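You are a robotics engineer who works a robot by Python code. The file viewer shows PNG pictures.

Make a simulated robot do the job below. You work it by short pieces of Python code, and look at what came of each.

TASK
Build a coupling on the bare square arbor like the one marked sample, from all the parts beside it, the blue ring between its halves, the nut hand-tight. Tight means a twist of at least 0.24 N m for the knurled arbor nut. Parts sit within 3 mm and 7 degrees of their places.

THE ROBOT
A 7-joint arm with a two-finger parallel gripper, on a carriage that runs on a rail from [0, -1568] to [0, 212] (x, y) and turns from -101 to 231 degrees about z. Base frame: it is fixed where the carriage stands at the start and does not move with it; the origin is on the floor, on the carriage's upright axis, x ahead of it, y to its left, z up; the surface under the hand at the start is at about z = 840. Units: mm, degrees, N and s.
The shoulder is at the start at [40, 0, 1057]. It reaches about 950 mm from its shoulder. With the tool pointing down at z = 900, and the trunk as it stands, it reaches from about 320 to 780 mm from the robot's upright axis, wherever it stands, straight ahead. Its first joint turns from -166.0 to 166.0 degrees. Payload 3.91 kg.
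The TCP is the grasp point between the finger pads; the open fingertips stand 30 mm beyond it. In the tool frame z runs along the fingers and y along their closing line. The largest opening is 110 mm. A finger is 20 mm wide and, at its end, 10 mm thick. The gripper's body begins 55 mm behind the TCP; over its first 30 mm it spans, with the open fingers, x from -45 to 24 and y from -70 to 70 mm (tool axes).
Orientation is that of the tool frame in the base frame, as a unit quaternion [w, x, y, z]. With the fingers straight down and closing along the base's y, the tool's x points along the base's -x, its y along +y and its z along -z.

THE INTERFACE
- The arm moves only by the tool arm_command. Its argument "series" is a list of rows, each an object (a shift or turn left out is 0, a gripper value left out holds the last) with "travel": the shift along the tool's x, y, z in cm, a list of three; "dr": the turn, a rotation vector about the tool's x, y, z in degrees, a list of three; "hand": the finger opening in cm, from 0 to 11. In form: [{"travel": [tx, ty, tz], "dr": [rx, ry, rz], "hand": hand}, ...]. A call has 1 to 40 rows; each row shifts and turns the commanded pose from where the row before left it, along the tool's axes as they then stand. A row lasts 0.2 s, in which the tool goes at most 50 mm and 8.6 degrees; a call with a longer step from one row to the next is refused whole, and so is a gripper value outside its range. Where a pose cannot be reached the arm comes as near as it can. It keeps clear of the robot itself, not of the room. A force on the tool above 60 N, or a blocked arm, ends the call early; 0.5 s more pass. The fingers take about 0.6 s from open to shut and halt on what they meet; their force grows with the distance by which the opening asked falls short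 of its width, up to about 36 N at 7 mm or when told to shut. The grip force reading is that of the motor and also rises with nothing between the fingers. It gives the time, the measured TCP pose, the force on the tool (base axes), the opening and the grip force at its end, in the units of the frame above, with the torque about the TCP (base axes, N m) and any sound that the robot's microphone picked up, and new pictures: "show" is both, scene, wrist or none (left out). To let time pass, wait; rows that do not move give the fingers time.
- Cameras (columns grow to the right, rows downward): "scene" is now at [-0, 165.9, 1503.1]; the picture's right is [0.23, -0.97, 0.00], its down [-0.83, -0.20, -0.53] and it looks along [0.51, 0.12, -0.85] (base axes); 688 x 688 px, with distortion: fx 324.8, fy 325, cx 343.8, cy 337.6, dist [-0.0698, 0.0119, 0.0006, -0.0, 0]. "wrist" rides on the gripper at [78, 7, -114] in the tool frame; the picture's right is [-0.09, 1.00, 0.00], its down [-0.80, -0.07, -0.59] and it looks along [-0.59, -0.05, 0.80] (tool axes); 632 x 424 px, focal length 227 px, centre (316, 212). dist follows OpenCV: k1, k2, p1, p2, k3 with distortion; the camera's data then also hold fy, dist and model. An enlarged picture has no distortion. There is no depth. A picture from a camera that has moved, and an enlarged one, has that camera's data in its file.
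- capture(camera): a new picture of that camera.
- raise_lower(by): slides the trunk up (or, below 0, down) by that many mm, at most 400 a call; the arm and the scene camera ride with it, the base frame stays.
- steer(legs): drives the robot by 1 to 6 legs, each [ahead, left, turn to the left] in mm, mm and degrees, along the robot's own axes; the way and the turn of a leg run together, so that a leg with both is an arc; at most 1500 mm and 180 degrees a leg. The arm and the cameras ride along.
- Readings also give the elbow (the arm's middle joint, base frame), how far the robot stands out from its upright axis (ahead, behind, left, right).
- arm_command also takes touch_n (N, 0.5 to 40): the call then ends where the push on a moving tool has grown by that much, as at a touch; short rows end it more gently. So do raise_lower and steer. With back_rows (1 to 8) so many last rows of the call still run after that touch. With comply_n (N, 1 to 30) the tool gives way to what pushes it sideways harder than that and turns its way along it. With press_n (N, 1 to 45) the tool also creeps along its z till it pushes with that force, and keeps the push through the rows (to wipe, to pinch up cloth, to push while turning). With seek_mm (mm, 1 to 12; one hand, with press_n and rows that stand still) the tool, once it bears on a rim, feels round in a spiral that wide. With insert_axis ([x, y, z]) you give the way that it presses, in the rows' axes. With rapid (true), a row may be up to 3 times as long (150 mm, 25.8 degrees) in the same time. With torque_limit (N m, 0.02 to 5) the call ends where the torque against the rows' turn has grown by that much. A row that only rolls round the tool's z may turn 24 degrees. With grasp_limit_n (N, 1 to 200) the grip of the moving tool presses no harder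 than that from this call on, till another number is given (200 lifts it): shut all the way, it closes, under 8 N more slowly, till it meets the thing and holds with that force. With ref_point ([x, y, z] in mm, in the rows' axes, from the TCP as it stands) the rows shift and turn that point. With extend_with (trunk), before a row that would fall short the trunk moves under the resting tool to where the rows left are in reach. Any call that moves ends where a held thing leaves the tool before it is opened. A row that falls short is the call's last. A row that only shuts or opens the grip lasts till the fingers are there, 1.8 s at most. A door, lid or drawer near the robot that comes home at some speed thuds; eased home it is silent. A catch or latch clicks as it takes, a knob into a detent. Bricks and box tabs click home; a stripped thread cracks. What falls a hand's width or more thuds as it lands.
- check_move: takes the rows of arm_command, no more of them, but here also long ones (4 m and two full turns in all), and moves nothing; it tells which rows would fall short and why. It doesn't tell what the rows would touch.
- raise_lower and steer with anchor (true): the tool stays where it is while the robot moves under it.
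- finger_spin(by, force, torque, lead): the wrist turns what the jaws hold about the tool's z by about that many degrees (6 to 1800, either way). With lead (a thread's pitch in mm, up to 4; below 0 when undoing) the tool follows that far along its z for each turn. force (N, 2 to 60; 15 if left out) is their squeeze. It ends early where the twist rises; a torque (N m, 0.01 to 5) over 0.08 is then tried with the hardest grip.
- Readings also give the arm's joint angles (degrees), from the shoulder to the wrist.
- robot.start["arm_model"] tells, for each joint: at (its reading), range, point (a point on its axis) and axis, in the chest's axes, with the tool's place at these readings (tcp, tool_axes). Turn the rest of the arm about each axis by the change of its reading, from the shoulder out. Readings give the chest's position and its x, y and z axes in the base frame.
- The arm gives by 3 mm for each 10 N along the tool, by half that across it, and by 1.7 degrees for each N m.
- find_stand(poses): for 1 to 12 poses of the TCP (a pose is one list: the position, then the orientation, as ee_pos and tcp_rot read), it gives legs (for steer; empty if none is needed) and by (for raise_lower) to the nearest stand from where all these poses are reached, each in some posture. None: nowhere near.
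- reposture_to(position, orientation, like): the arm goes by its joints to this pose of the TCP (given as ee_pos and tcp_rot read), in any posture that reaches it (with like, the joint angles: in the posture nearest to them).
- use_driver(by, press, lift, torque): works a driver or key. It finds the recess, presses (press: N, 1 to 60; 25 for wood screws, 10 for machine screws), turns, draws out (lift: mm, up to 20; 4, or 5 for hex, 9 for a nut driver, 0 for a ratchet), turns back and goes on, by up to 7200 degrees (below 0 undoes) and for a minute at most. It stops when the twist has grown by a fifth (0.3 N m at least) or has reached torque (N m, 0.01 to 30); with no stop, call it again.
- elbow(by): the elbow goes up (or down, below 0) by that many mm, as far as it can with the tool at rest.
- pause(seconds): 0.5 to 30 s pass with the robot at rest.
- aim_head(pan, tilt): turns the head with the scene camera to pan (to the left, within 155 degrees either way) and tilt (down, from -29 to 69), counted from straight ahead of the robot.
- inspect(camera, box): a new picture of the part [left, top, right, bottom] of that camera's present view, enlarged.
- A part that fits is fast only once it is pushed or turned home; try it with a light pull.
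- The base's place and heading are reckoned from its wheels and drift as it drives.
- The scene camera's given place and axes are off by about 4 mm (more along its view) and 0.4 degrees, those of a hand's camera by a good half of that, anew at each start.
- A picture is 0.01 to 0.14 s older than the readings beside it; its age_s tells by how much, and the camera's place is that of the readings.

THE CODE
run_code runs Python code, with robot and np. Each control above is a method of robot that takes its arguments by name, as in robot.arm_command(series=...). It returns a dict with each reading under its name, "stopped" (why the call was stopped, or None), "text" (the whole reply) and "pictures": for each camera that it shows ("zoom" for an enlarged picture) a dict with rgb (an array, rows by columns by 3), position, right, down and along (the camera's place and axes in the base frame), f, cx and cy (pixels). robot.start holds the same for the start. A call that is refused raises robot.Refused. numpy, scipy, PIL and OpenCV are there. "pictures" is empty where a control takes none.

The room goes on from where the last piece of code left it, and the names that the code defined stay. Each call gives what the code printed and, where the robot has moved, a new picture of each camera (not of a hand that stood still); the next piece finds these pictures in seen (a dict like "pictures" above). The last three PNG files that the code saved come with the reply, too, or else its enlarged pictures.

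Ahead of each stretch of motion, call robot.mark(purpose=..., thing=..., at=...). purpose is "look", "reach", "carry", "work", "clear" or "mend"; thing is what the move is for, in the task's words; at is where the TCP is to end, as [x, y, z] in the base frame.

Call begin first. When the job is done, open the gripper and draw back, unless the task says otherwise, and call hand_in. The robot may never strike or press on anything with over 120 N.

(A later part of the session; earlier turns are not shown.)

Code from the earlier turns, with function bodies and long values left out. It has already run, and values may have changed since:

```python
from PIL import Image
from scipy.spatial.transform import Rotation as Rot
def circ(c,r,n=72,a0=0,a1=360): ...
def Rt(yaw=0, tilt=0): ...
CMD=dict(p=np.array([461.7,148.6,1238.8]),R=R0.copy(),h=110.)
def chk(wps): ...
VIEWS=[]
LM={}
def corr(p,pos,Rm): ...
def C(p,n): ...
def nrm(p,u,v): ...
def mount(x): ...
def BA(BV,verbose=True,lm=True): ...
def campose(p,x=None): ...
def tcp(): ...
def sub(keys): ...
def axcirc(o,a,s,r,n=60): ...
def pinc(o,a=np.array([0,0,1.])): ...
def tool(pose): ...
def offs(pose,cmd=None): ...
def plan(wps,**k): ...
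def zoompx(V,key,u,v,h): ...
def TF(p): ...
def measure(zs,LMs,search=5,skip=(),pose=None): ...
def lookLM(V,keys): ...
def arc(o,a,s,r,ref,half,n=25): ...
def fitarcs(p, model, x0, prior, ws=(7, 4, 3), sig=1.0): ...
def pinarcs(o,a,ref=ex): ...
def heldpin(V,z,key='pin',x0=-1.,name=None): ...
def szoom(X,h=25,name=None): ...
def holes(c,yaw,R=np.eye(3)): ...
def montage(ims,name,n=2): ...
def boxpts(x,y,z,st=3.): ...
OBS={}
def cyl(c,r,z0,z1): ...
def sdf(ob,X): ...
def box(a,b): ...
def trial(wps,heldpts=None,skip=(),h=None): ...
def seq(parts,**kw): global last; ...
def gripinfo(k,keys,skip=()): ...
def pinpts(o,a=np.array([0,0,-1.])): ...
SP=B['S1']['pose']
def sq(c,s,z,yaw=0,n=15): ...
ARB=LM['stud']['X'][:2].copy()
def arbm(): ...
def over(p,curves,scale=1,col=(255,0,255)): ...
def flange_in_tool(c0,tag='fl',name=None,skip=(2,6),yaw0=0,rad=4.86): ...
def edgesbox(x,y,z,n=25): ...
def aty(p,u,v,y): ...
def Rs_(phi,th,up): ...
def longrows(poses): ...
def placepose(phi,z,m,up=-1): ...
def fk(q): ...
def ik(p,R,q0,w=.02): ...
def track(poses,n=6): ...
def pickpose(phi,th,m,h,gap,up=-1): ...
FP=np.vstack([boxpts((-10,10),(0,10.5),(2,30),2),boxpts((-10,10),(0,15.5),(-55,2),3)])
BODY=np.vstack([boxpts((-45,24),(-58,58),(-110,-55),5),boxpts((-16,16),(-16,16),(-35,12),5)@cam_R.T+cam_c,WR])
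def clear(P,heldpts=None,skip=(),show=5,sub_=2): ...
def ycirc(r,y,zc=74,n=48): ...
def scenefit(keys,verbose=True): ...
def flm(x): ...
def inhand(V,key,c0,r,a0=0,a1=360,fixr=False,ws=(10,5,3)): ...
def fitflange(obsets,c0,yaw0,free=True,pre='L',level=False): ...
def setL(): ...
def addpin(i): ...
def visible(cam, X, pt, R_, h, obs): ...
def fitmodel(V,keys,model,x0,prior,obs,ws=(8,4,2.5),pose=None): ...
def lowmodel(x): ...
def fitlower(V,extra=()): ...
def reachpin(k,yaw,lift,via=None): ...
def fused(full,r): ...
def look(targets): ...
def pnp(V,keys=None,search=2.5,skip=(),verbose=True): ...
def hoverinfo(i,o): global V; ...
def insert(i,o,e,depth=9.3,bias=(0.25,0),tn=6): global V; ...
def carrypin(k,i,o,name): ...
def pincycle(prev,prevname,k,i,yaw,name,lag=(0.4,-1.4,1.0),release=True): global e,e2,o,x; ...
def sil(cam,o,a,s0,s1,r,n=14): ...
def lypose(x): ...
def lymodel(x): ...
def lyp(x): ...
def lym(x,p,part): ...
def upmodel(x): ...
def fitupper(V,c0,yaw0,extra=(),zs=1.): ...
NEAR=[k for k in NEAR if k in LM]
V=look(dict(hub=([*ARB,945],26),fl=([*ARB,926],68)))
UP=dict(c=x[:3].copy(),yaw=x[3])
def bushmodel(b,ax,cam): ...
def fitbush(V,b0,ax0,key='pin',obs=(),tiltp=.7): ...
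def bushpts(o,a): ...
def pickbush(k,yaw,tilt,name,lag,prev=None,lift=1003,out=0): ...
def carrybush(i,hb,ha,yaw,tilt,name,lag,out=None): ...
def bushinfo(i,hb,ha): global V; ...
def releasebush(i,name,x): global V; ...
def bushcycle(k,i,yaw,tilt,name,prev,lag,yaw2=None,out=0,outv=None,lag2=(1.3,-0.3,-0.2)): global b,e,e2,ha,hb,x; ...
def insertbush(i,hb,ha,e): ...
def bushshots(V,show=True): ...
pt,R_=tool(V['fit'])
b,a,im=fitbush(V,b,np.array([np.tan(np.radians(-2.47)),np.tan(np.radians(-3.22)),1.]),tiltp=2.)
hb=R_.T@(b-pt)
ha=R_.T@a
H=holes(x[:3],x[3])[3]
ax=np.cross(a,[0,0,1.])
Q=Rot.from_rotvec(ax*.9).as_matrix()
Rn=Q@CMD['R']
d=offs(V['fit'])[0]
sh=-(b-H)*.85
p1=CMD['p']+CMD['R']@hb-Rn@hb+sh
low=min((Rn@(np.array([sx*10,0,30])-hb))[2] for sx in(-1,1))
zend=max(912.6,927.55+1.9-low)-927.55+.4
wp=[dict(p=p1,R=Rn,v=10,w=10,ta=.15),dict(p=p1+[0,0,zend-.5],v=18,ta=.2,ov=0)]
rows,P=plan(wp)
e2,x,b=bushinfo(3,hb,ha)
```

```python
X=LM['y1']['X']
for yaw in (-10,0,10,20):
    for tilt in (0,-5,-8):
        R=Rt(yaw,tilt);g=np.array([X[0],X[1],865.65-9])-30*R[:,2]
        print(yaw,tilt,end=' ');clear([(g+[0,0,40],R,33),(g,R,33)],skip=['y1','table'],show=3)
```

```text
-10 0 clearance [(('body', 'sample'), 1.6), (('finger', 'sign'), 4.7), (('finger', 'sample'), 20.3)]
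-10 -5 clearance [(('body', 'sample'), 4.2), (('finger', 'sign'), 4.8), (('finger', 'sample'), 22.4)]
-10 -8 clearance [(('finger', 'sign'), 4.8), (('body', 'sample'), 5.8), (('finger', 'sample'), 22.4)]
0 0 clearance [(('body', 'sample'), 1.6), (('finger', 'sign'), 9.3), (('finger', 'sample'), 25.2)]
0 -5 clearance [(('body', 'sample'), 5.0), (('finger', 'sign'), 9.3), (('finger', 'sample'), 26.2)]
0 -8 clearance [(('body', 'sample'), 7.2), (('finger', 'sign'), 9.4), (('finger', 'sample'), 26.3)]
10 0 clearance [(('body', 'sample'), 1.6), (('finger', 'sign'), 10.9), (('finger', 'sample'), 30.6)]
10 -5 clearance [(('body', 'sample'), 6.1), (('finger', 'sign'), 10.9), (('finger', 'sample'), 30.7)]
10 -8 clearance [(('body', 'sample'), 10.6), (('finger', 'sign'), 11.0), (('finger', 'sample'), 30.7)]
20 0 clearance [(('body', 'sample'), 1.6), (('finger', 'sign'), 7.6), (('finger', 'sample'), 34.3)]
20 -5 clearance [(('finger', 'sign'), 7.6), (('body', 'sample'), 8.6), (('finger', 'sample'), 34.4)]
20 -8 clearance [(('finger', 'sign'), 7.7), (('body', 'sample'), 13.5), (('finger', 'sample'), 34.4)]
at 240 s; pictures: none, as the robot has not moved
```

```python
bushcycle('y1',7,12,-8,'fourth yellow bush',3,(1.5,-0.3,-1.6),yaw2=45,lag2=(2.2,0,-.8))
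```

```text
clearance [(('finger', 'uhub2'), 5.8), (('finger', 'sign'), 11.1), (('finger', 'top0'), 13.0)]
clearance [(('finger', 'in3'), 1.3)]
clearance [(('finger', 'in3'), 1.3)]
clearance [(('finger', 'y1'), 5.7)]
t 243.7 ee [663.9, 113.7, 887.0] d [ 0.74  0.49 -1.76] dR [ 0.2   0.06 -0.13] F [0.5, -0.7, 0.4] M [-0.01, 0.03, 0.01] open 19.2 27.8 q [-14.7, 53.3, -39.1, 82.6, 44.2, 52.0, -49.5]  
  > mean force: [-0.18, 0.12, 0.17]
  > joints allow a turn about the tool's z of: [230.0, -190.0]
pnp {} corr [0. 0. 0. 0. 0. 0.] 
  true-cmd [ 0.83  0.12 -1.87] [0.13 0.15 0.01]
bush foot in tool (expected) [ 1.72 -0.68 46.99]
bush [668.7  114.35 840.1 ] lean [0.44 0.16] e 0.5 shift [ 0.1  -0.09  0.  ]
clearance [(('finger', 'uhub2'), 11.9), (('held', 'in6'), 16.6), (('held', 'upper2'), 16.8)]
t 246.6 ee [491.1, 184.1, 990.4] d [ 2.17  0.65 -0.67] dR [-0.12  0.14 -0.35] F [0.4, 0.0, -0.2] M [0.02, 0.01, -0.01] open 19.2 28.1 q [-29.7, 20.8, -41.4, 116.4, 28.2, 46.5, -73.4]  
  > joints allow a turn about the tool's z of: [280.0, -110.0]
true-cmd [ 1.96  0.34 -1.87]
bush [494.18 187.19 942.41] lean [0.2  0.38] e 0.57 shift [ 0.04 -0.05  0.  ]
upper [459.39 222.04 927.7   -0.29   0.03   0.07] e 0.47 321
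bush - hole [-0.38  0.68 14.71]
clearance [(('finger', 'uhub2'), 6.2), (('finger', 'in6'), 12.5)]
t 248.5 ee [491.6, 182.9, 962.5] d [ 2.43 -0.01 -0.49] dR [ 0.03  0.08 -0.35] F [0.7, -0.5, 0.5] M [-0.01, -0.01, 0.0] open 19.2 27.9 q [-27.2, 23.5, -38.9, 117.8, 31.5, 43.1, -76.5]  
  > joints allow a turn about the tool's z of: [280.0, -180.0]
true-cmd [ 2.08  0.41 -1.49]
bush [494.69 186.87 914.7 ] lean [-0.05 -0.03] e 0.23 shift [0.16 0.16 0.  ]
upper [459.42 222.01 927.57  -0.21  -0.04   0.01] e 0.41 276
bush - hole [  0.03   0.35 -12.87]
at 249 s; pictures: scene, wrist, a.png, b.png
```

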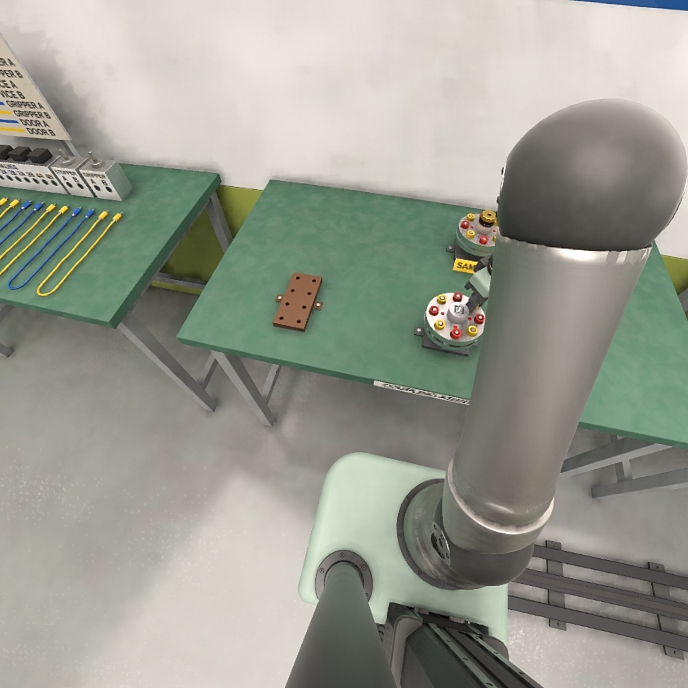

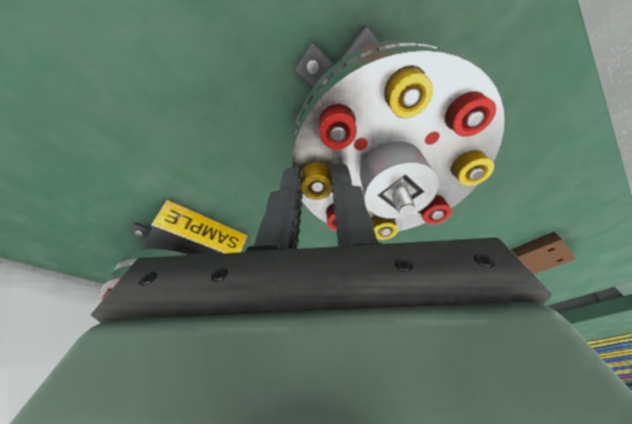

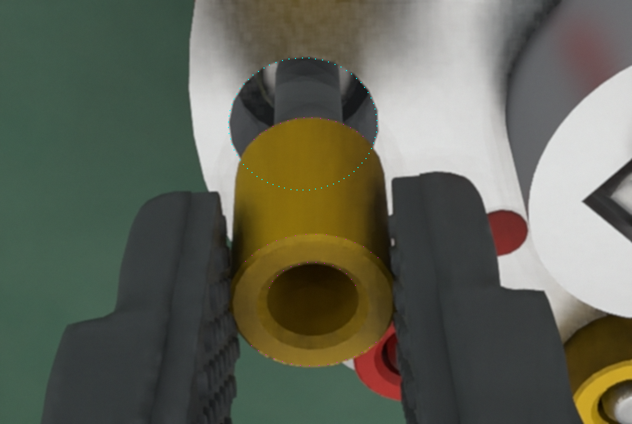

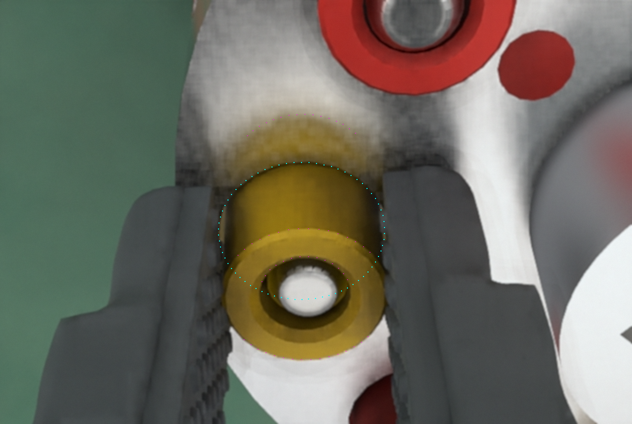

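```python
releasebush(7,'fourth yellow bush',x)
bushshots(V)
p=robot.inspect(camera='scene',box=[440,195,520,275])['pictures']['zoom'];Image.fromarray(p['rgb']).save('a.png')
print(OBS['washer'],OBS['nut'],OBS['base'],OBS['lower'],OBS['lhub'],OBS['upper2'])
print(FP.min(0),FP.max(0),BODY.min(0),BODY.max(0))
```

```text
t 249.3 ee [491.5, 182.9, 962.6] d [ 2.33 -0.01 -0.39] dR [ 0.03  0.08 -0.35] F [0.5, 0.4, 0.5] M [0.0, -0.01, 0.02] open 25.4 0.1 q [-27.3, 23.5, -38.9, 117.8, 31.5, 43.1, -76.5]  
  > mean force: [-0.01, -0.09, 0.45]
  > joints allow a turn about the tool's z of: [280.0, -180.0]
2 bush-hole [-0.24  1.57] pin-hole [-0.95  0.03] view az -103 tan 1.26 0.44 0.3
3 bush-hole [-0.04  0.4 ] pin-hole [-0.05 -0.37] view az -89 tan 1.11 0.34 0.36
4 bush-hole [-0.17  0.24] pin-hole [-0.07 -0.5 ] view az -80 tan 0.82 0.24 0.28
5 bush-hole [0.48 1.22] pin-hole [ 0.43 -0.23] view az -88 tan 0.51 0.25 0.61
6 bush-hole [0.92 0.9 ] pin-hole [0.9  0.59] view az -126 tan 0.47 0.25 0.29
7 bush-hole [0.16 0.35] pin-hole [-0.12  0.58] view az -139 tan 0.77 0.15 0.2
('c', array([528.69, 242.92]), 20, 840, 845.2) ('c', array([ 582., -120.]), 19, 840, 858) ('b', array([420.08, 168.88, 800.  ]), array([500.08, 274.88, 853.  ])) ('c', array([460.  , 222.25]), 66, 891, 903.2) ('c', array([460.  , 222.25]), 21, 853, 890) ('c', array([459.41, 222.52]), 66.2, 912, 927.5)
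[-10.   0. -55.] [10.  15.5 30. ] [ -45.  -58. -250.] [112.57  58.   -55.  ]
at 249 s; pictures: scene, wrist, c.png, d.png, a.png
```

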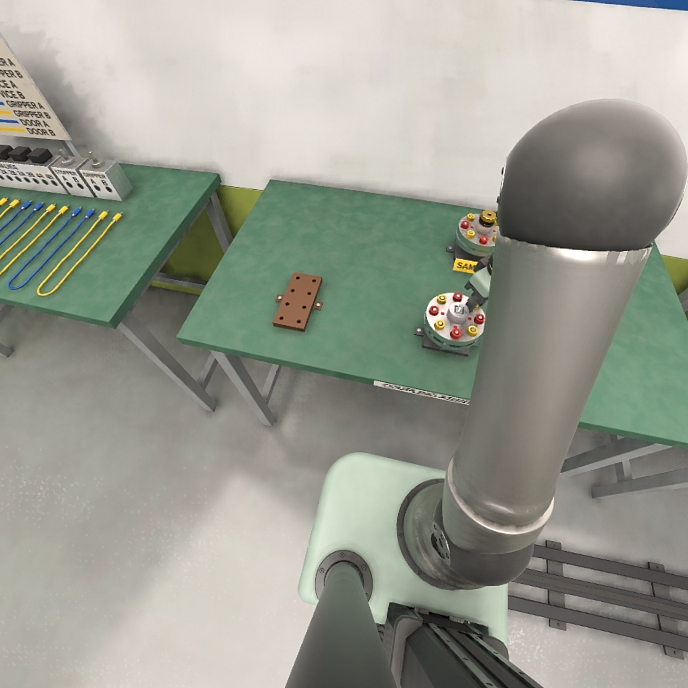

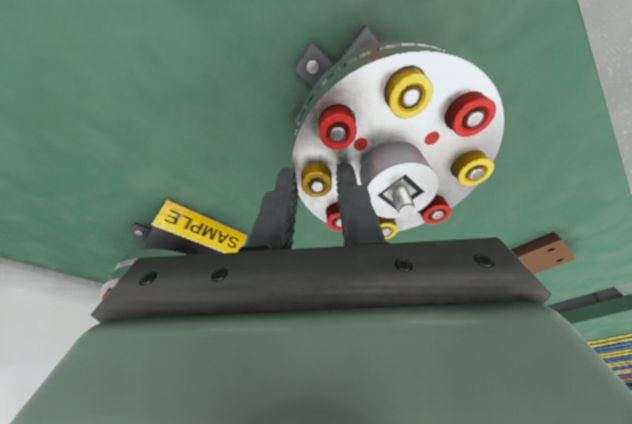

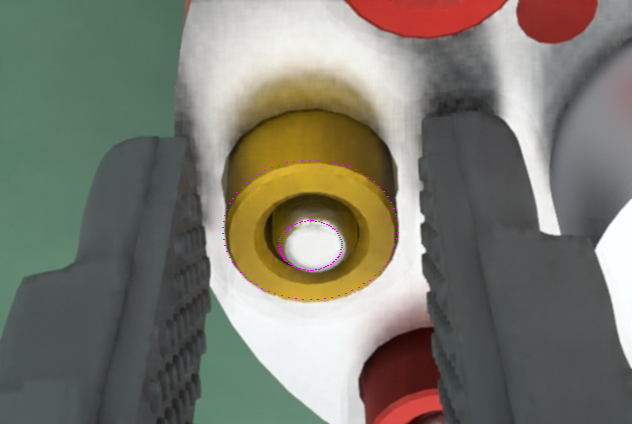

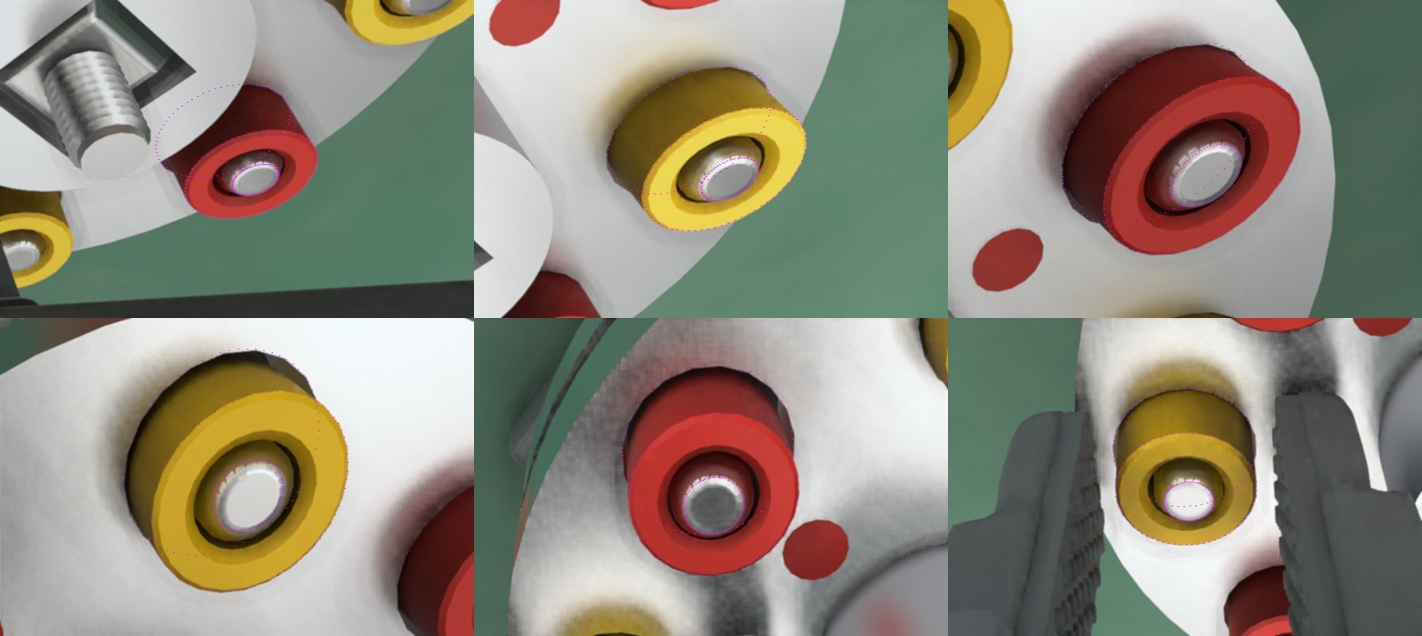

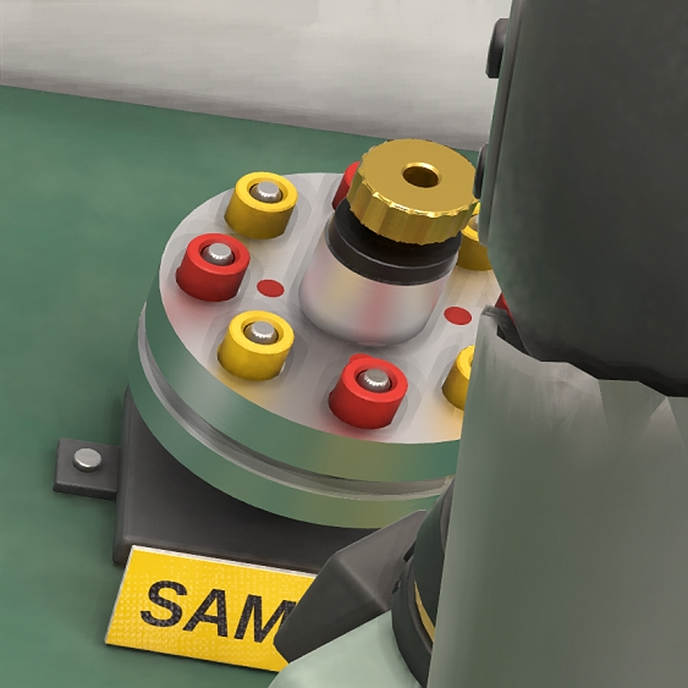

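```python
p=robot.inspect(camera='scene',box=[472,207,504,239])['pictures']['zoom'];im=Image.fromarray(p['rgb']);
g=(255*(p['rgb']/255.)**.55).astype(np.uint8);Image.fromarray(g).save('a.png')
pc=corr(p,*SP) if False else p
print(p['position'],SP[0])
pp=corr(p,*SP);c=np.array([769.5,162.])
over(dict(pp,rgb=g),[circ([*c,951.5],21),circ([*c,956.5],20),circ([*c,961.5],20),circ([*c,978],18.7),circ([*c,968],18.7)],1).save('b.png')
p=robot.inspect(camera='scene',box=[400,255,520,375])['pictures']['zoom'];Image.fromarray(p['rgb']).save('c.png')
```

```text
[  -0.   370.8 1501.6] [   1.06  368.94 1511.42]
at 249 s; pictures: a.png, b.png, c.png
```

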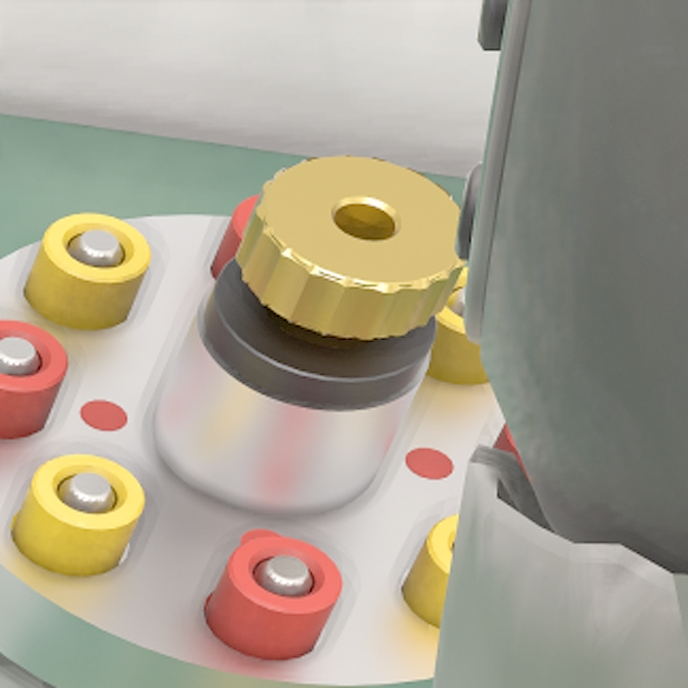

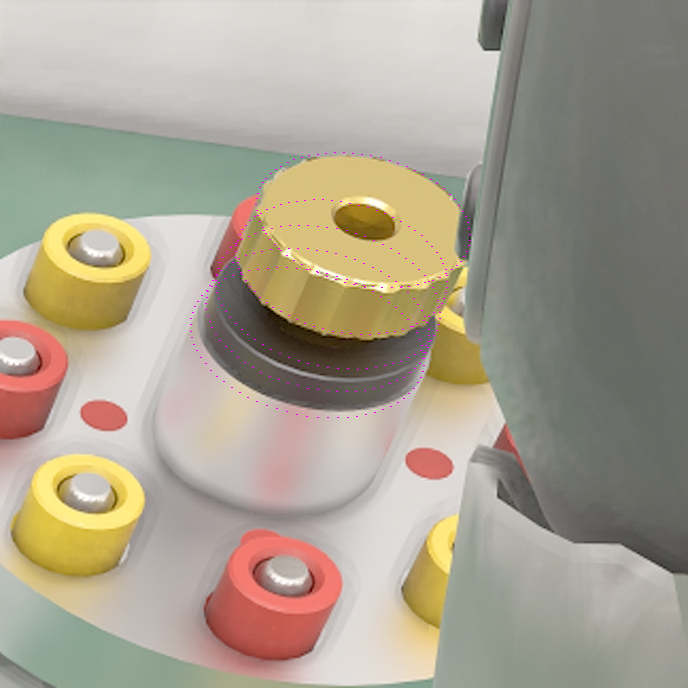

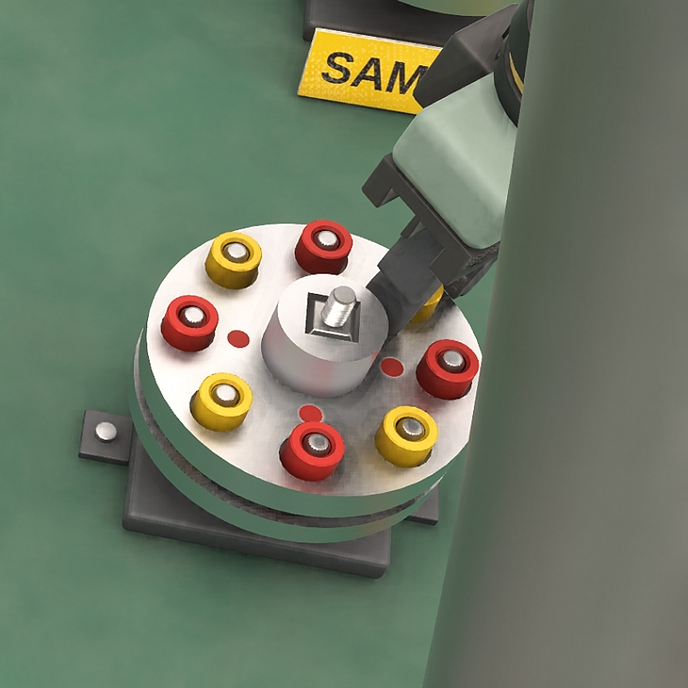

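```python
Wc=np.array([528.69,242.92,845.2]);ims=[]
for V_ in VIEWS:
    if 'fit' in V_ and 206<V_['r']['clock']<218 and 'fl' in V_['z']:
        p=corr(V_['z']['pin'],*V_['fit']);g=(255*(p['rgb']/255.)**.6).astype(np.uint8)
        ims.append(over(dict(p,rgb=g),[circ(Wc,20),circ(Wc-[0,0,5.1],20)],1))
W=Image.new('RGB',(1264,848))
for j,im in enumerate(ims[:4]): W.paste(im,(632*(j%2),424*(j//2)))
W.save('a.png')
def wpose(yaw,tilt,s=4.5,hl=.5):
    R=Rt(yaw,tilt);uu=np.array([np.cos(np.radians(yaw)),np.sin(np.radians(yaw)),0])
    corner=np.array([Wc[0],Wc[1],840.1+hl])+uu*s
    return corner-R@np.array([-10,0,30.]),R
for yaw in (17,22.5):
  for tilt in (14,16,18,20):
    g,R=wpose(yaw,tilt);print(yaw,tilt,g,end=' ');clear([(g-R[:,2]*30,R,52),(g,R,52),(g,R,39)],skip=['washer','table'],show=4)
print(np.unique(BODY[:,2]),[ (z,BODY[np.isclose(BODY[:,2],z),0].max()) for z in np.unique(BODY[:,2])][-12:])
```

```text
17 14 [530.65 243.52 872.13] clearance [(('finger', 'base'), 3.7), (('body', 'upper2'), 3.8), (('finger', 'lower'), 4.7), (('body', 'in0'), 5.9)]
17 16 [531.71 243.84 872.19] clearance [(('finger', 'base'), 3.9), (('body', 'upper2'), 4.4), (('finger', 'lower'), 6.3), (('body', 'in0'), 9.0)]
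17 18 [532.76 244.17 872.22] clearance [(('finger', 'base'), 4.1), (('body', 'upper2'), 6.3), (('finger', 'lower'), 7.8), (('body', 'in0'), 12.2)]
17 20 [533.82 244.49 872.21] clearance [(('finger', 'base'), 4.3), (('body', 'upper2'), 8.9), (('finger', 'lower'), 9.2), (('body', 'in0'), 15.4)]
22.5 14 [530.59 243.71 872.13] clearance [(('finger', 'base'), 0.9), (('finger', 'lower'), 2.9), (('body', 'upper2'), 3.6), (('body', 'in0'), 7.1)]
22.5 16 [531.61 244.13 872.19] clearance [(('finger', 'base'), 1.0), (('body', 'upper2'), 4.3), (('finger', 'lower'), 4.5), (('body', 'in0'), 10.2)]
22.5 18 [532.63 244.55 872.22] clearance [(('finger', 'base'), 1.2), (('body', 'upper2'), 6.0), (('finger', 'lower'), 6.1), (('finger', 'upper2'), 12.5)]
22.5 20 [533.65 244.97 872.21] clearance [(('finger', 'base'), 1.4), (('finger', 'lower'), 7.5), (('body', 'upper2'), 8.6), (('finger', 'upper2'), 14.8)]
[-250.   -235.   -220.   -205.   -190.   -175.   -160.   -151.27 -151.26 -151.26 -151.25 -151.24 -151.24 -151.23 -151.22 -148.55 -148.54 -148.53
 -148.53 -148.52 -148.51 -148.51 -148.5  -147.49 -147.49 -147.48 -147.47 -147.47 -147.46 -147.45 -147.45 -145.83 -145.82 -145.81 -145.81 -145.8
 -145.79 -145.79 -145.78 -145.   -144.77 -144.73 -143.72 -143.71 -143.7  -143.7  -143.69 -143.68 -143.68 -143.67 -143.1  -143.1  -143.09 -143.08
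 -143.08 -143.07 -143.06 -143.06 -142.05 -142.   -141.   -140.95 -140.38 -140.38 -140.37 -140.36 -140.36 -140.35 -140.34 -140.34 -139.94 -139.93
 -139.93 -139.92 -139.91 -139.91 -139.9  -139.89 -139.33 -139.28 -138.27 -138.23 -137.66 -137.65 -137.65 -137.64 -137.63 -137.63 -137.62 -137.61
 -137.22 -137.17 -136.61 -136.56 -136.17 -136.16 -136.15 -136.15 -136.14 -136.13 -136.13 -136.12 -135.55 -135.51 -134.94 -134.93 -134.93 -134.92
 -134.91 -134.91 -134.9  -134.89 -134.5  -134.45 -133.88 -133.84 -133.44 -133.4  -132.83 -132.78 -132.39 -132.38 -132.38 -132.37 -132.36 -132.36
 -132.35 -132.34 -132.22 -132.21 -132.2  -132.2  -132.19 -132.18 -132.18 -132.17 -131.78 -131.73 -131.16 -131.12 -130.72 -130.67 -130.11 -130.06
 -130.   -129.67 -129.62 -129.05 -129.01 -128.61 -128.61 -128.6  -128.59 -128.59 -128.58 -128.57 -128.57 -128.44 -128.43 -128.43 -128.42 -128.41
 -128.41 -128.4  -128.39 -128.   -127.95 -127.39 -127.34 -126.95 -126.9  -126.33 -126.29 -125.89 -125.84 -125.28 -125.23 -124.84 -124.83 -124.82
 -124.82 -124.81 -124.8  -124.8  -124.79 -124.66 -124.66 -124.65 -124.64 -124.64 -124.63 -124.62 -124.62 -124.22 -124.18 -123.61 -123.56 -123.17
 -123.12 -122.56 -122.51 -122.12 -122.07 -121.5  -121.46 -121.06 -121.05 -121.05 -121.04 -121.03 -121.03 -121.02 -121.01 -120.89 -120.88 -120.88
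 -120.87 -120.86 -120.86 -120.85 -120.84 -120.45 -120.4  -119.83 -119.79 -119.39 -119.35 -118.78 -118.73 -118.34 -118.29 -117.73 -117.68 -117.28
 -117.28 -117.27 -117.26 -117.26 -117.25 -117.24 -117.24 -117.11 -117.11 -117.1  -117.09 -117.09 -117.08 -117.07 -117.07 -116.67 -116.62 -116.06
 -116.01 -115.62 -115.57 -115.   -115.   -114.96 -114.56 -114.52 -113.95 -113.9  -113.51 -113.5  -113.5  -113.49 -113.48 -113.48 -113.47 -113.46
 -113.34 -113.33 -113.32 -113.32 -113.31 -113.3  -113.3  -113.29 -112.9  -112.85 -112.28 -112.24 -111.84 -111.79 -111.23 -111.18 -110.79 -110.78
 -110.77 -110.77 -110.76 -110.75 -110.75 -110.74 -110.17 -110.13 -110.   -109.56 -109.55 -109.55 -109.54 -109.53 -109.53 -109.52 -109.51 -109.12
 -109.07 -108.51 -108.46 -108.07 -108.06 -108.05 -108.04 -108.04 -108.03 -108.02 -108.02 -107.45 -107.4  -106.4  -106.35 -105.78 -105.78 -105.77
 -105.76 -105.76 -105.75 -105.74 -105.74 -105.34 -105.34 -105.33 -105.32 -105.32 -105.31 -105.3  -105.3  -105.   -104.73 -104.68 -103.68 -103.63
 -102.62 -102.61 -102.61 -102.6  -102.59 -102.59 -102.58 -102.57 -102.01 -102.   -101.99 -101.99 -101.98 -101.97 -101.97 -101.96 -100.95 -100.91
 -100.    -99.9   -99.89  -99.89  -99.88  -99.87  -99.87  -99.86  -99.85  -98.23  -98.23  -98.22  -98.21  -98.21  -98.2   -98.19  -98.19  -97.18
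  -97.17  -97.16  -97.16  -97.15  -97.14  -97.14  -97.13  -95.    -94.46  -94.45  -94.44  -94.44  -94.43  -94.42  -94.42  -94.41  -90.    -85.
  -80.    -75.    -70.    -65.    -60.    -55.  ] [(np.float64(-94.4291134560288), np.float64(83.08812481461247)), (np.float64(-94.42243076617703), np.float64(82.68406169903949)), (np.float64(-94.41574807632526), np.float64(82.27999858346651)), (np.float64(-94.40906538647349), np.float64(81.87593546789353)), (np.float64(-90.0), np.float64(24.0)), (np.float64(-85.0), np.float64(24.0)), (np.float64(-80.0), np.float64(24.0)), (np.float64(-75.0), np.float64(24.0)), (np.float64(-70.0), np.float64(24.0)), (np.float64(-65.0), np.float64(24.0)), (np.float64(-60.0), np.float64(24.0)), (np.float64(-55.0), np.float64(24.0))]
at 249 s; pictures: a.png
```

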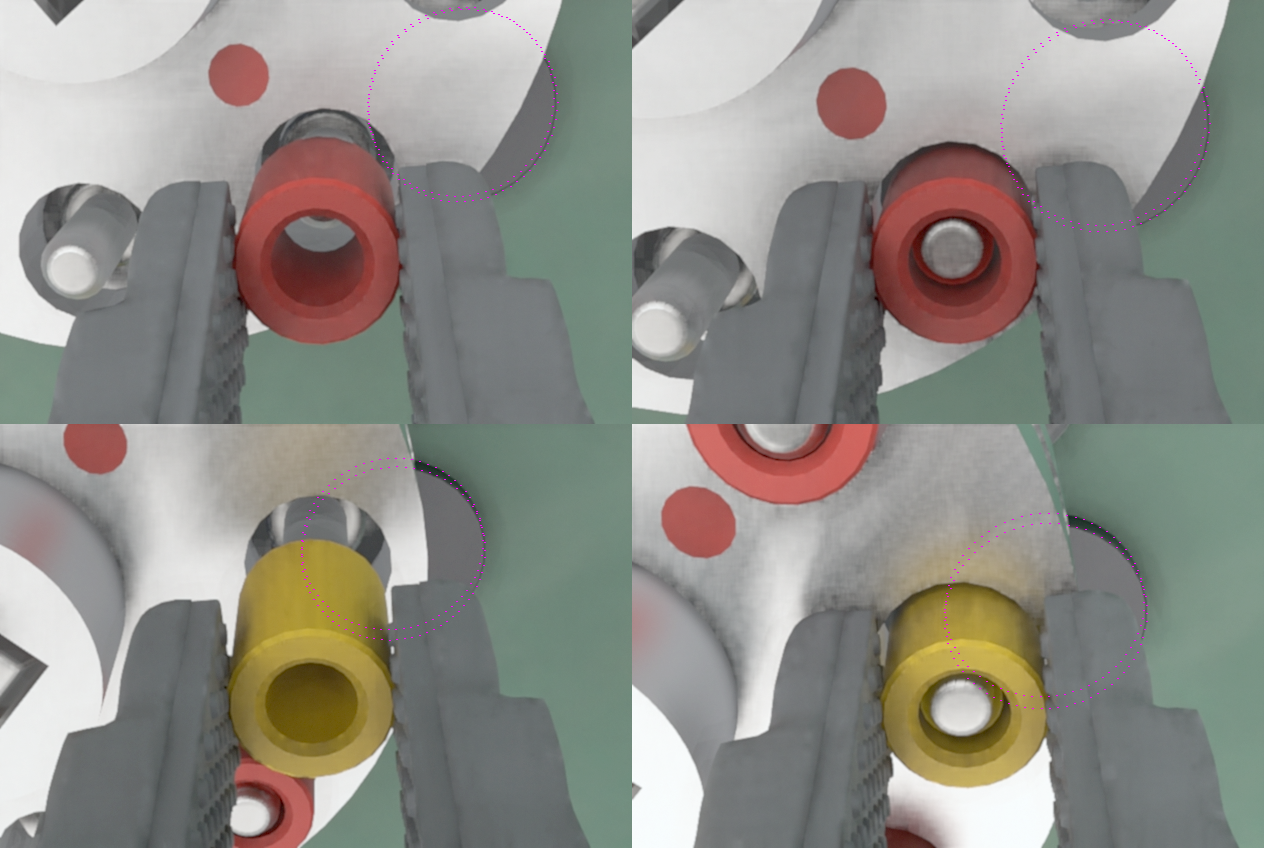

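```python
for yaw in (8,11,14):
    g,R=wpose(yaw,18);print(yaw,end=' ');clear([(g-R[:,2]*30,R,51),(g,R,51),(g,R,39)],skip=['washer','table'],show=4)
g,R=wpose(12,18);lag=np.array([1.8,0,-1.8]);gw=g.copy();Rw=R
pre=g-R[:,2]*10-lag;uu=np.array([np.cos(np.radians(12)),np.sin(np.radians(12)),0])
top=g-R[:,2]*110+uu*8-lag
wp=[dict(p=CMD['p']+[0,0,32],v=130),dict(p=[top[0],top[1],CMD['p'][2]+32],R=R,h=51,ov=.3),dict(p=top-[0,0,30]-uu*6,v=150,ov=.5),dict(p=pre,v=110,ov=.5)]
rows,P=plan(wp);P=[(a_+lag,b_,c_) for a_,b_,c_ in P]
clear(P[:4],show=3);clear(P[4:],skip=['in7'],show=6);clear(P[4:],skip=[k for k in OBS if k not in('in7','top7')],show=2);chk(wp)
for a_,b_,c_ in P: print(a_,(a_+30*b_[:,2]),round(c_))
```

```text
8 clearance [(('finger', 'lower'), 5.1), (('body', 'upper2'), 5.8), (('finger', 'base'), 9.4), (('body', 'in0'), 9.9)]
11 clearance [(('body', 'upper2'), 6.1), (('finger', 'lower'), 6.1), (('finger', 'base'), 7.5), (('body', 'in0'), 10.7)]
14 clearance [(('finger', 'base'), 5.8), (('body', 'upper2'), 6.3), (('finger', 'lower'), 7.1), (('body', 'in0'), 11.5)]
clearance [(('finger', 'in7'), 2.2), (('finger', 'upper2'), 5.6), (('finger', 'uhub2'), 6.3)]
clearance [(('finger', 'lower'), 7.6), (('finger', 'washer'), 8.2), (('finger', 'table'), 10.0), (('finger', 'base'), 10.5), (('finger', 'uhub2'), 13.9), (('finger', 'upper2'), 14.3)]
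clearance [(('finger', 'top7'), 26.2), (('finger', 'in7'), 26.3)]
17 every row is in reach
[490.97 182.91 964.19] [493.92 185.86 934.48] 25
[490.97 182.91 977.57] [493.92 185.86 947.86] 25
[491.39 183.26 990.56] [494.29 186.17 960.84] 25
[497.02 187.99 993.19] [499.21 190.36 963.36] 27
[509.65 198.59 993.19] [510.15 199.85 963.22] 31
[523.89 210.54 993.19] [522.38 210.72 963.22] 35
[538.14 222.5  993.19] [534.52 221.79 963.41] 40
[552.38 234.45 993.19] [546.6  233.08 963.78] 44
[565.75 245.68 993.07] [557.93 243.9  964.16] 48
[572.08 251.56 985.98] [563.16 249.64 957.41] 51
[570.55 251.82 966.53] [561.48 249.89 937.99] 51
[566.95 251.05 947.07] [557.88 249.13 918.54] 51
[560.27 249.63 931.07] [551.2  247.7  902.54] 51
[551.23 247.71 912.78] [542.16 245.78 884.25] 51
[542.35 245.82 894.83] [533.29 243.9  866.3 ] 51
[536.88 244.66 883.76] [527.81 242.73 855.23] 51
[535.88 244.45 881.73] [526.81 242.52 853.2 ] 51
at 249 s; pictures: scene, wrist
```

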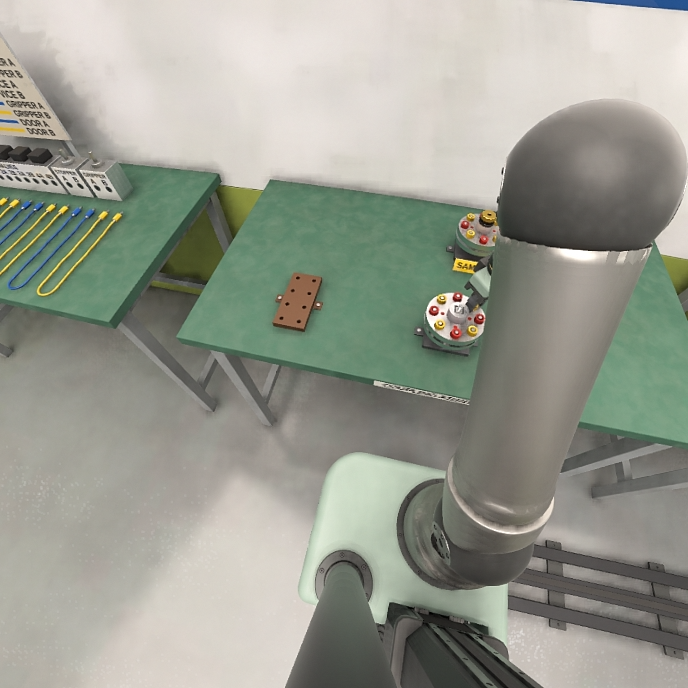

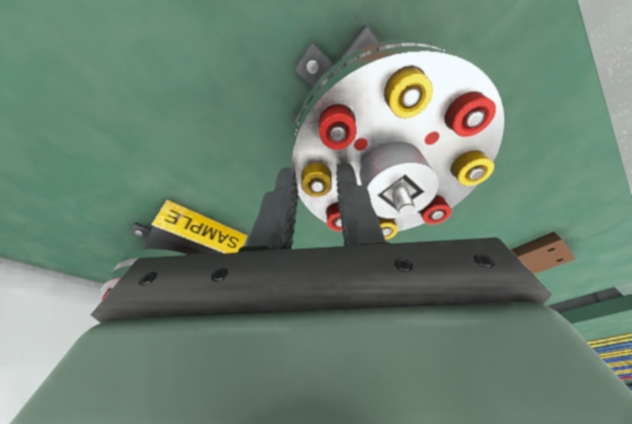

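```python
robot.mark(purpose='reach',thing='washer',at=gw.tolist())
seq([wp])
def flangepose():
    global V
    V=look(dict(hub=([*ARB,945],26),fl=(UP['c']+[25,5,0],60)));pnp(V,NEAR,verbose=False)
    x=fitupper(V,UP['c'],UP['yaw'],[OBS['in%d'%j] for j in range(8)]+[OBS['stud']],zs=3.)
    pt,R_=tool(V['fit']);sh=np.array([UP['c'][0],UP['c'][1],927.5])-x[:3]
    print('fused true-cmd',offs(V['fit']),'flange shift',sh)
    p=corr(V['z']['fl'],*V['fit']);over(p,upmodel(x),2).save('b.png')
    return pt,R_,sh
pt,R_,sh=flangepose();print(UP,pt-gw)
```

```text
t 253.0 ee [535.8, 245.4, 883.7] d [1.72 0.95 0.17] dR [-0.03  0.28 -0.26] F [0.3, 0.3, 0.2] M [0.02, -0.03, 0.04] open 51.3 0.1 q [-34.5, 51.1, -43.0, 93.7, 30.5, 67.8, -30.6]  
  > joints allow a turn about the tool's z of: [230.0, -210.0]
upper [459.43 222.48 927.5   -0.37   0.02   0.04] e 0.3 199
fused true-cmd (array([ 1.74,  0.48, -0.67]), array([ 0.19,  0.22, -0.4 ])) flange shift [-0.   -0.48  0.  ]
{'c': array([459.42, 222.01, 927.52]), 'yaw': np.float64(-0.20500903938090245)} [ 2.96  1.13 10.64]
at 253 s; pictures: scene, wrist, b.png
```

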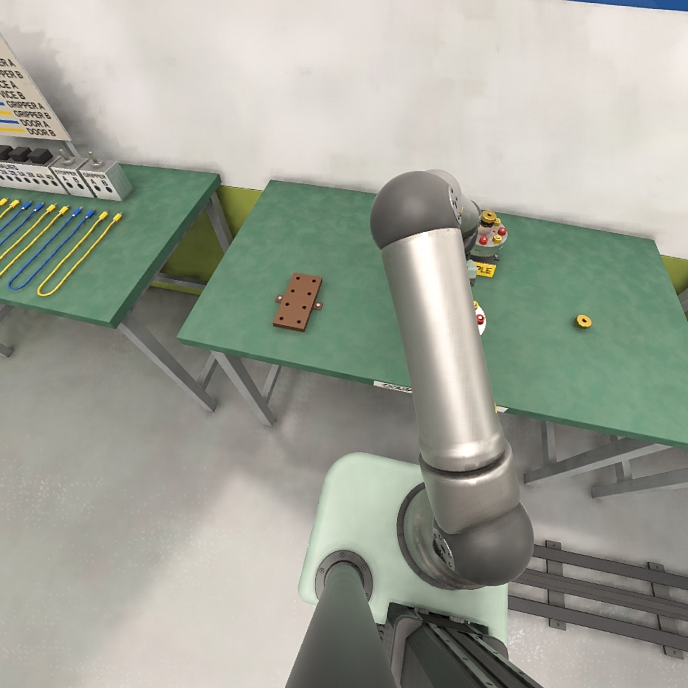

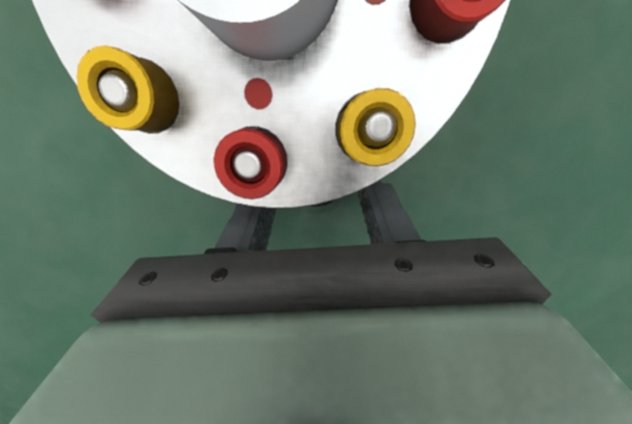

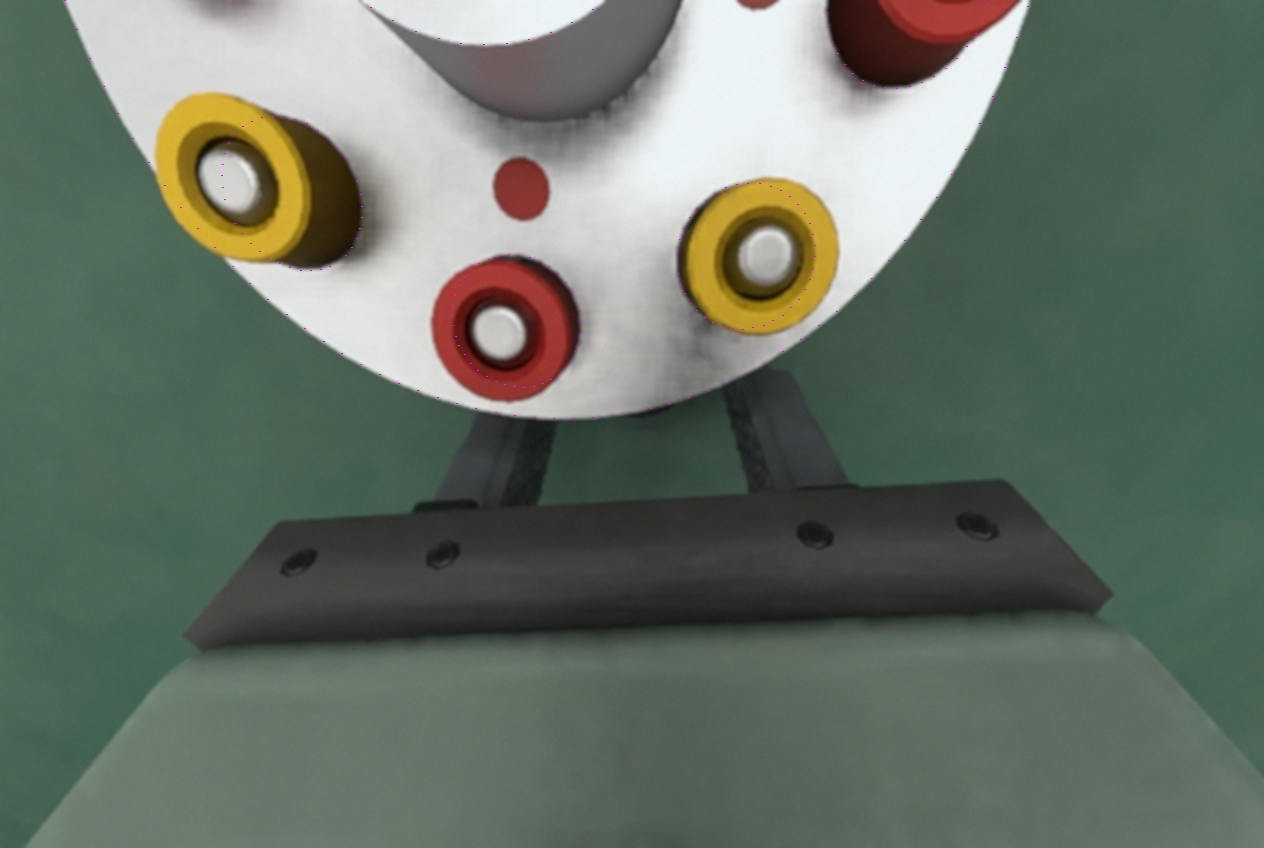

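```python
mv=-(pt-gw);mv[1]+=.3
seq([[dict(p=CMD['p']+mv,v=16,ta=.25)]],touch_n=3)
pt,R_,sh=flangepose();print(pt-gw,'low corners',[(pt+R_@np.array([-10,s*25.5,30])) for s in(-1,1)])
```

```text
t 254.4 ee [532.4, 243.4, 872.7] d [ 1.28 -0.22 -0.19] dR [-0.03  0.28 -0.26] F [0.1, -1.0, -0.5] M [0.0, 0.0, 0.02] open 51.3 0.0 q [-34.2, 51.7, -42.4, 94.5, 31.0, 66.4, -30.9]  
  > joints allow a turn about the tool's z of: [230.0, -210.0]
upper [459.73 222.09 927.64  -0.29   0.08   0.1 ] e 0.34 183
fused true-cmd (array([ 1.68, -0.12, -0.99]), array([ 0.22,  0.28, -0.37])) flange shift [-0.31 -0.08 -0.14]
[-0.06 -0.3  -0.32] low corners [array([538.02, 218.7 , 840.16]), array([527.74, 268.65, 840.4 ])]
at 254 s; pictures: scene, wrist, b.png
```

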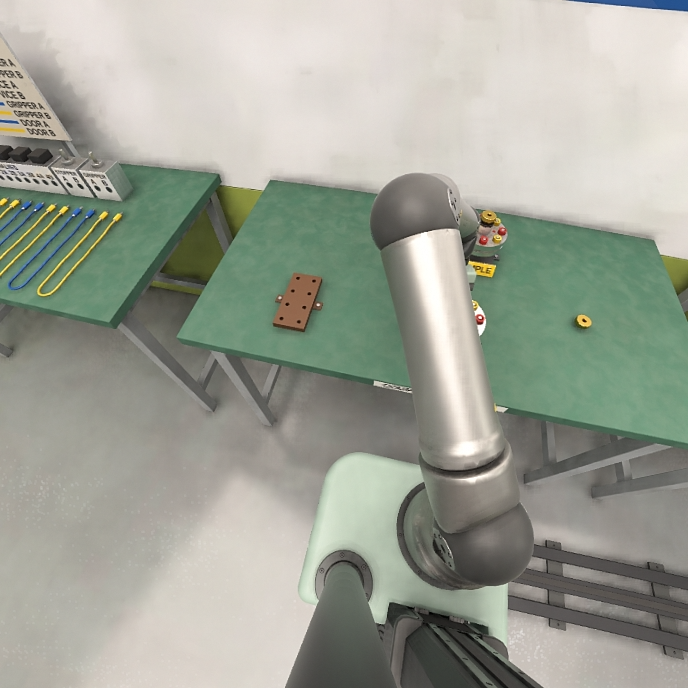

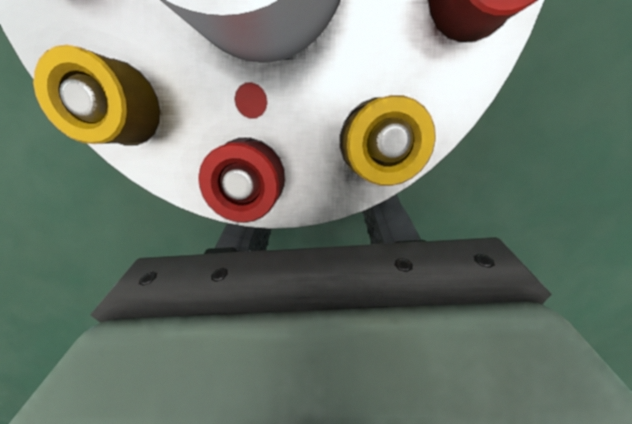

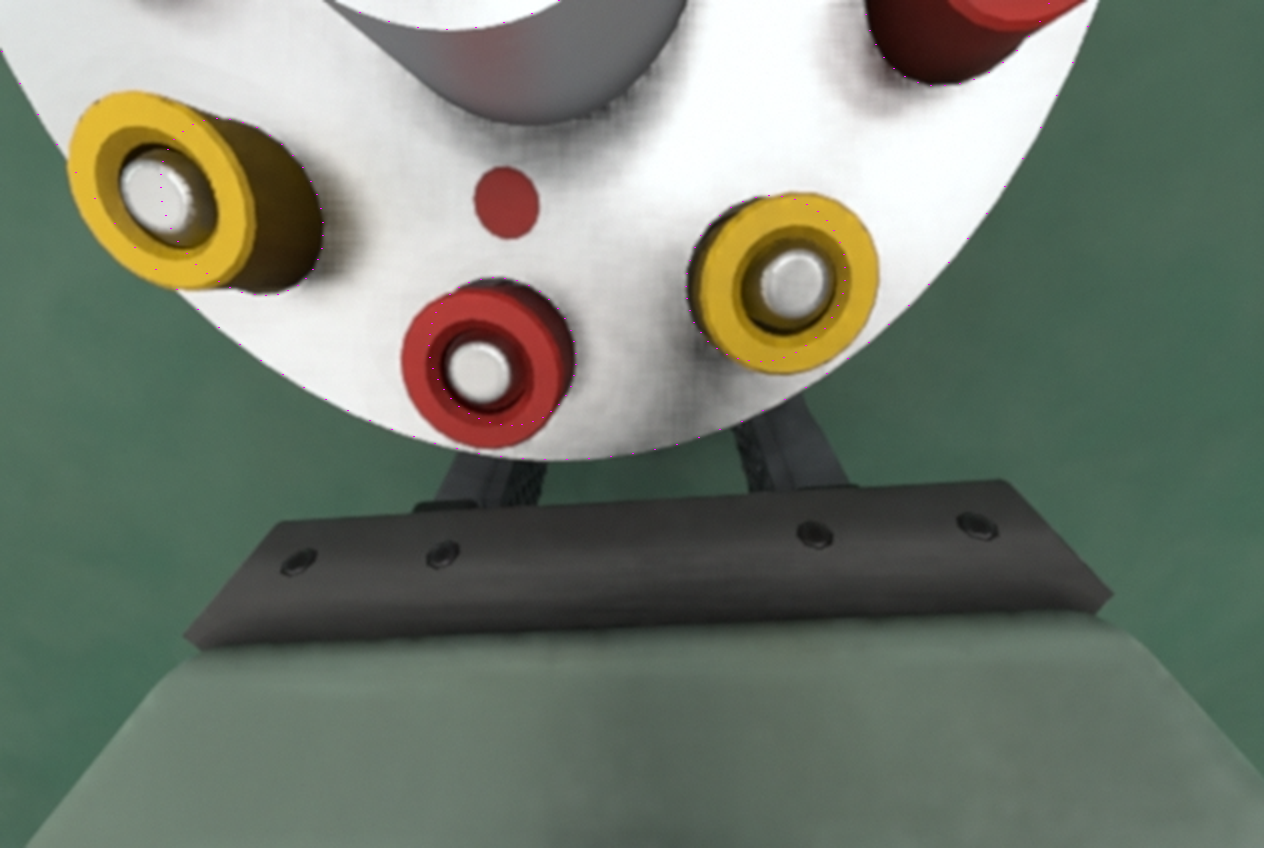

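```python
seq([34,'s'])
hw=R_.T@(np.array([Wc[0],Wc[1],840.1])-pt);hw[1]=0;haw=R_.T@np.array([0,0,1.]);print(hw,haw)
```

```text
t 255.5 ee [532.4, 243.6, 872.7] d [ 1.28 -0.02 -0.19] dR [-0.03  0.28 -0.26] F [-0.4, 0.7, -0.3] M [0.02, 0.0, 0.0] open 38.7 21.0 q [-34.2, 51.7, -42.4, 94.6, 31.0, 66.3, -30.9]  
  > mean force: [0.14, -0.04, -0.1]
  > joints allow a turn about the tool's z of: [230.0, -210.0]
[-6.01  0.   31.51] [ 0.31  0.   -0.95]
at 256 s; pictures: scene, wrist
```

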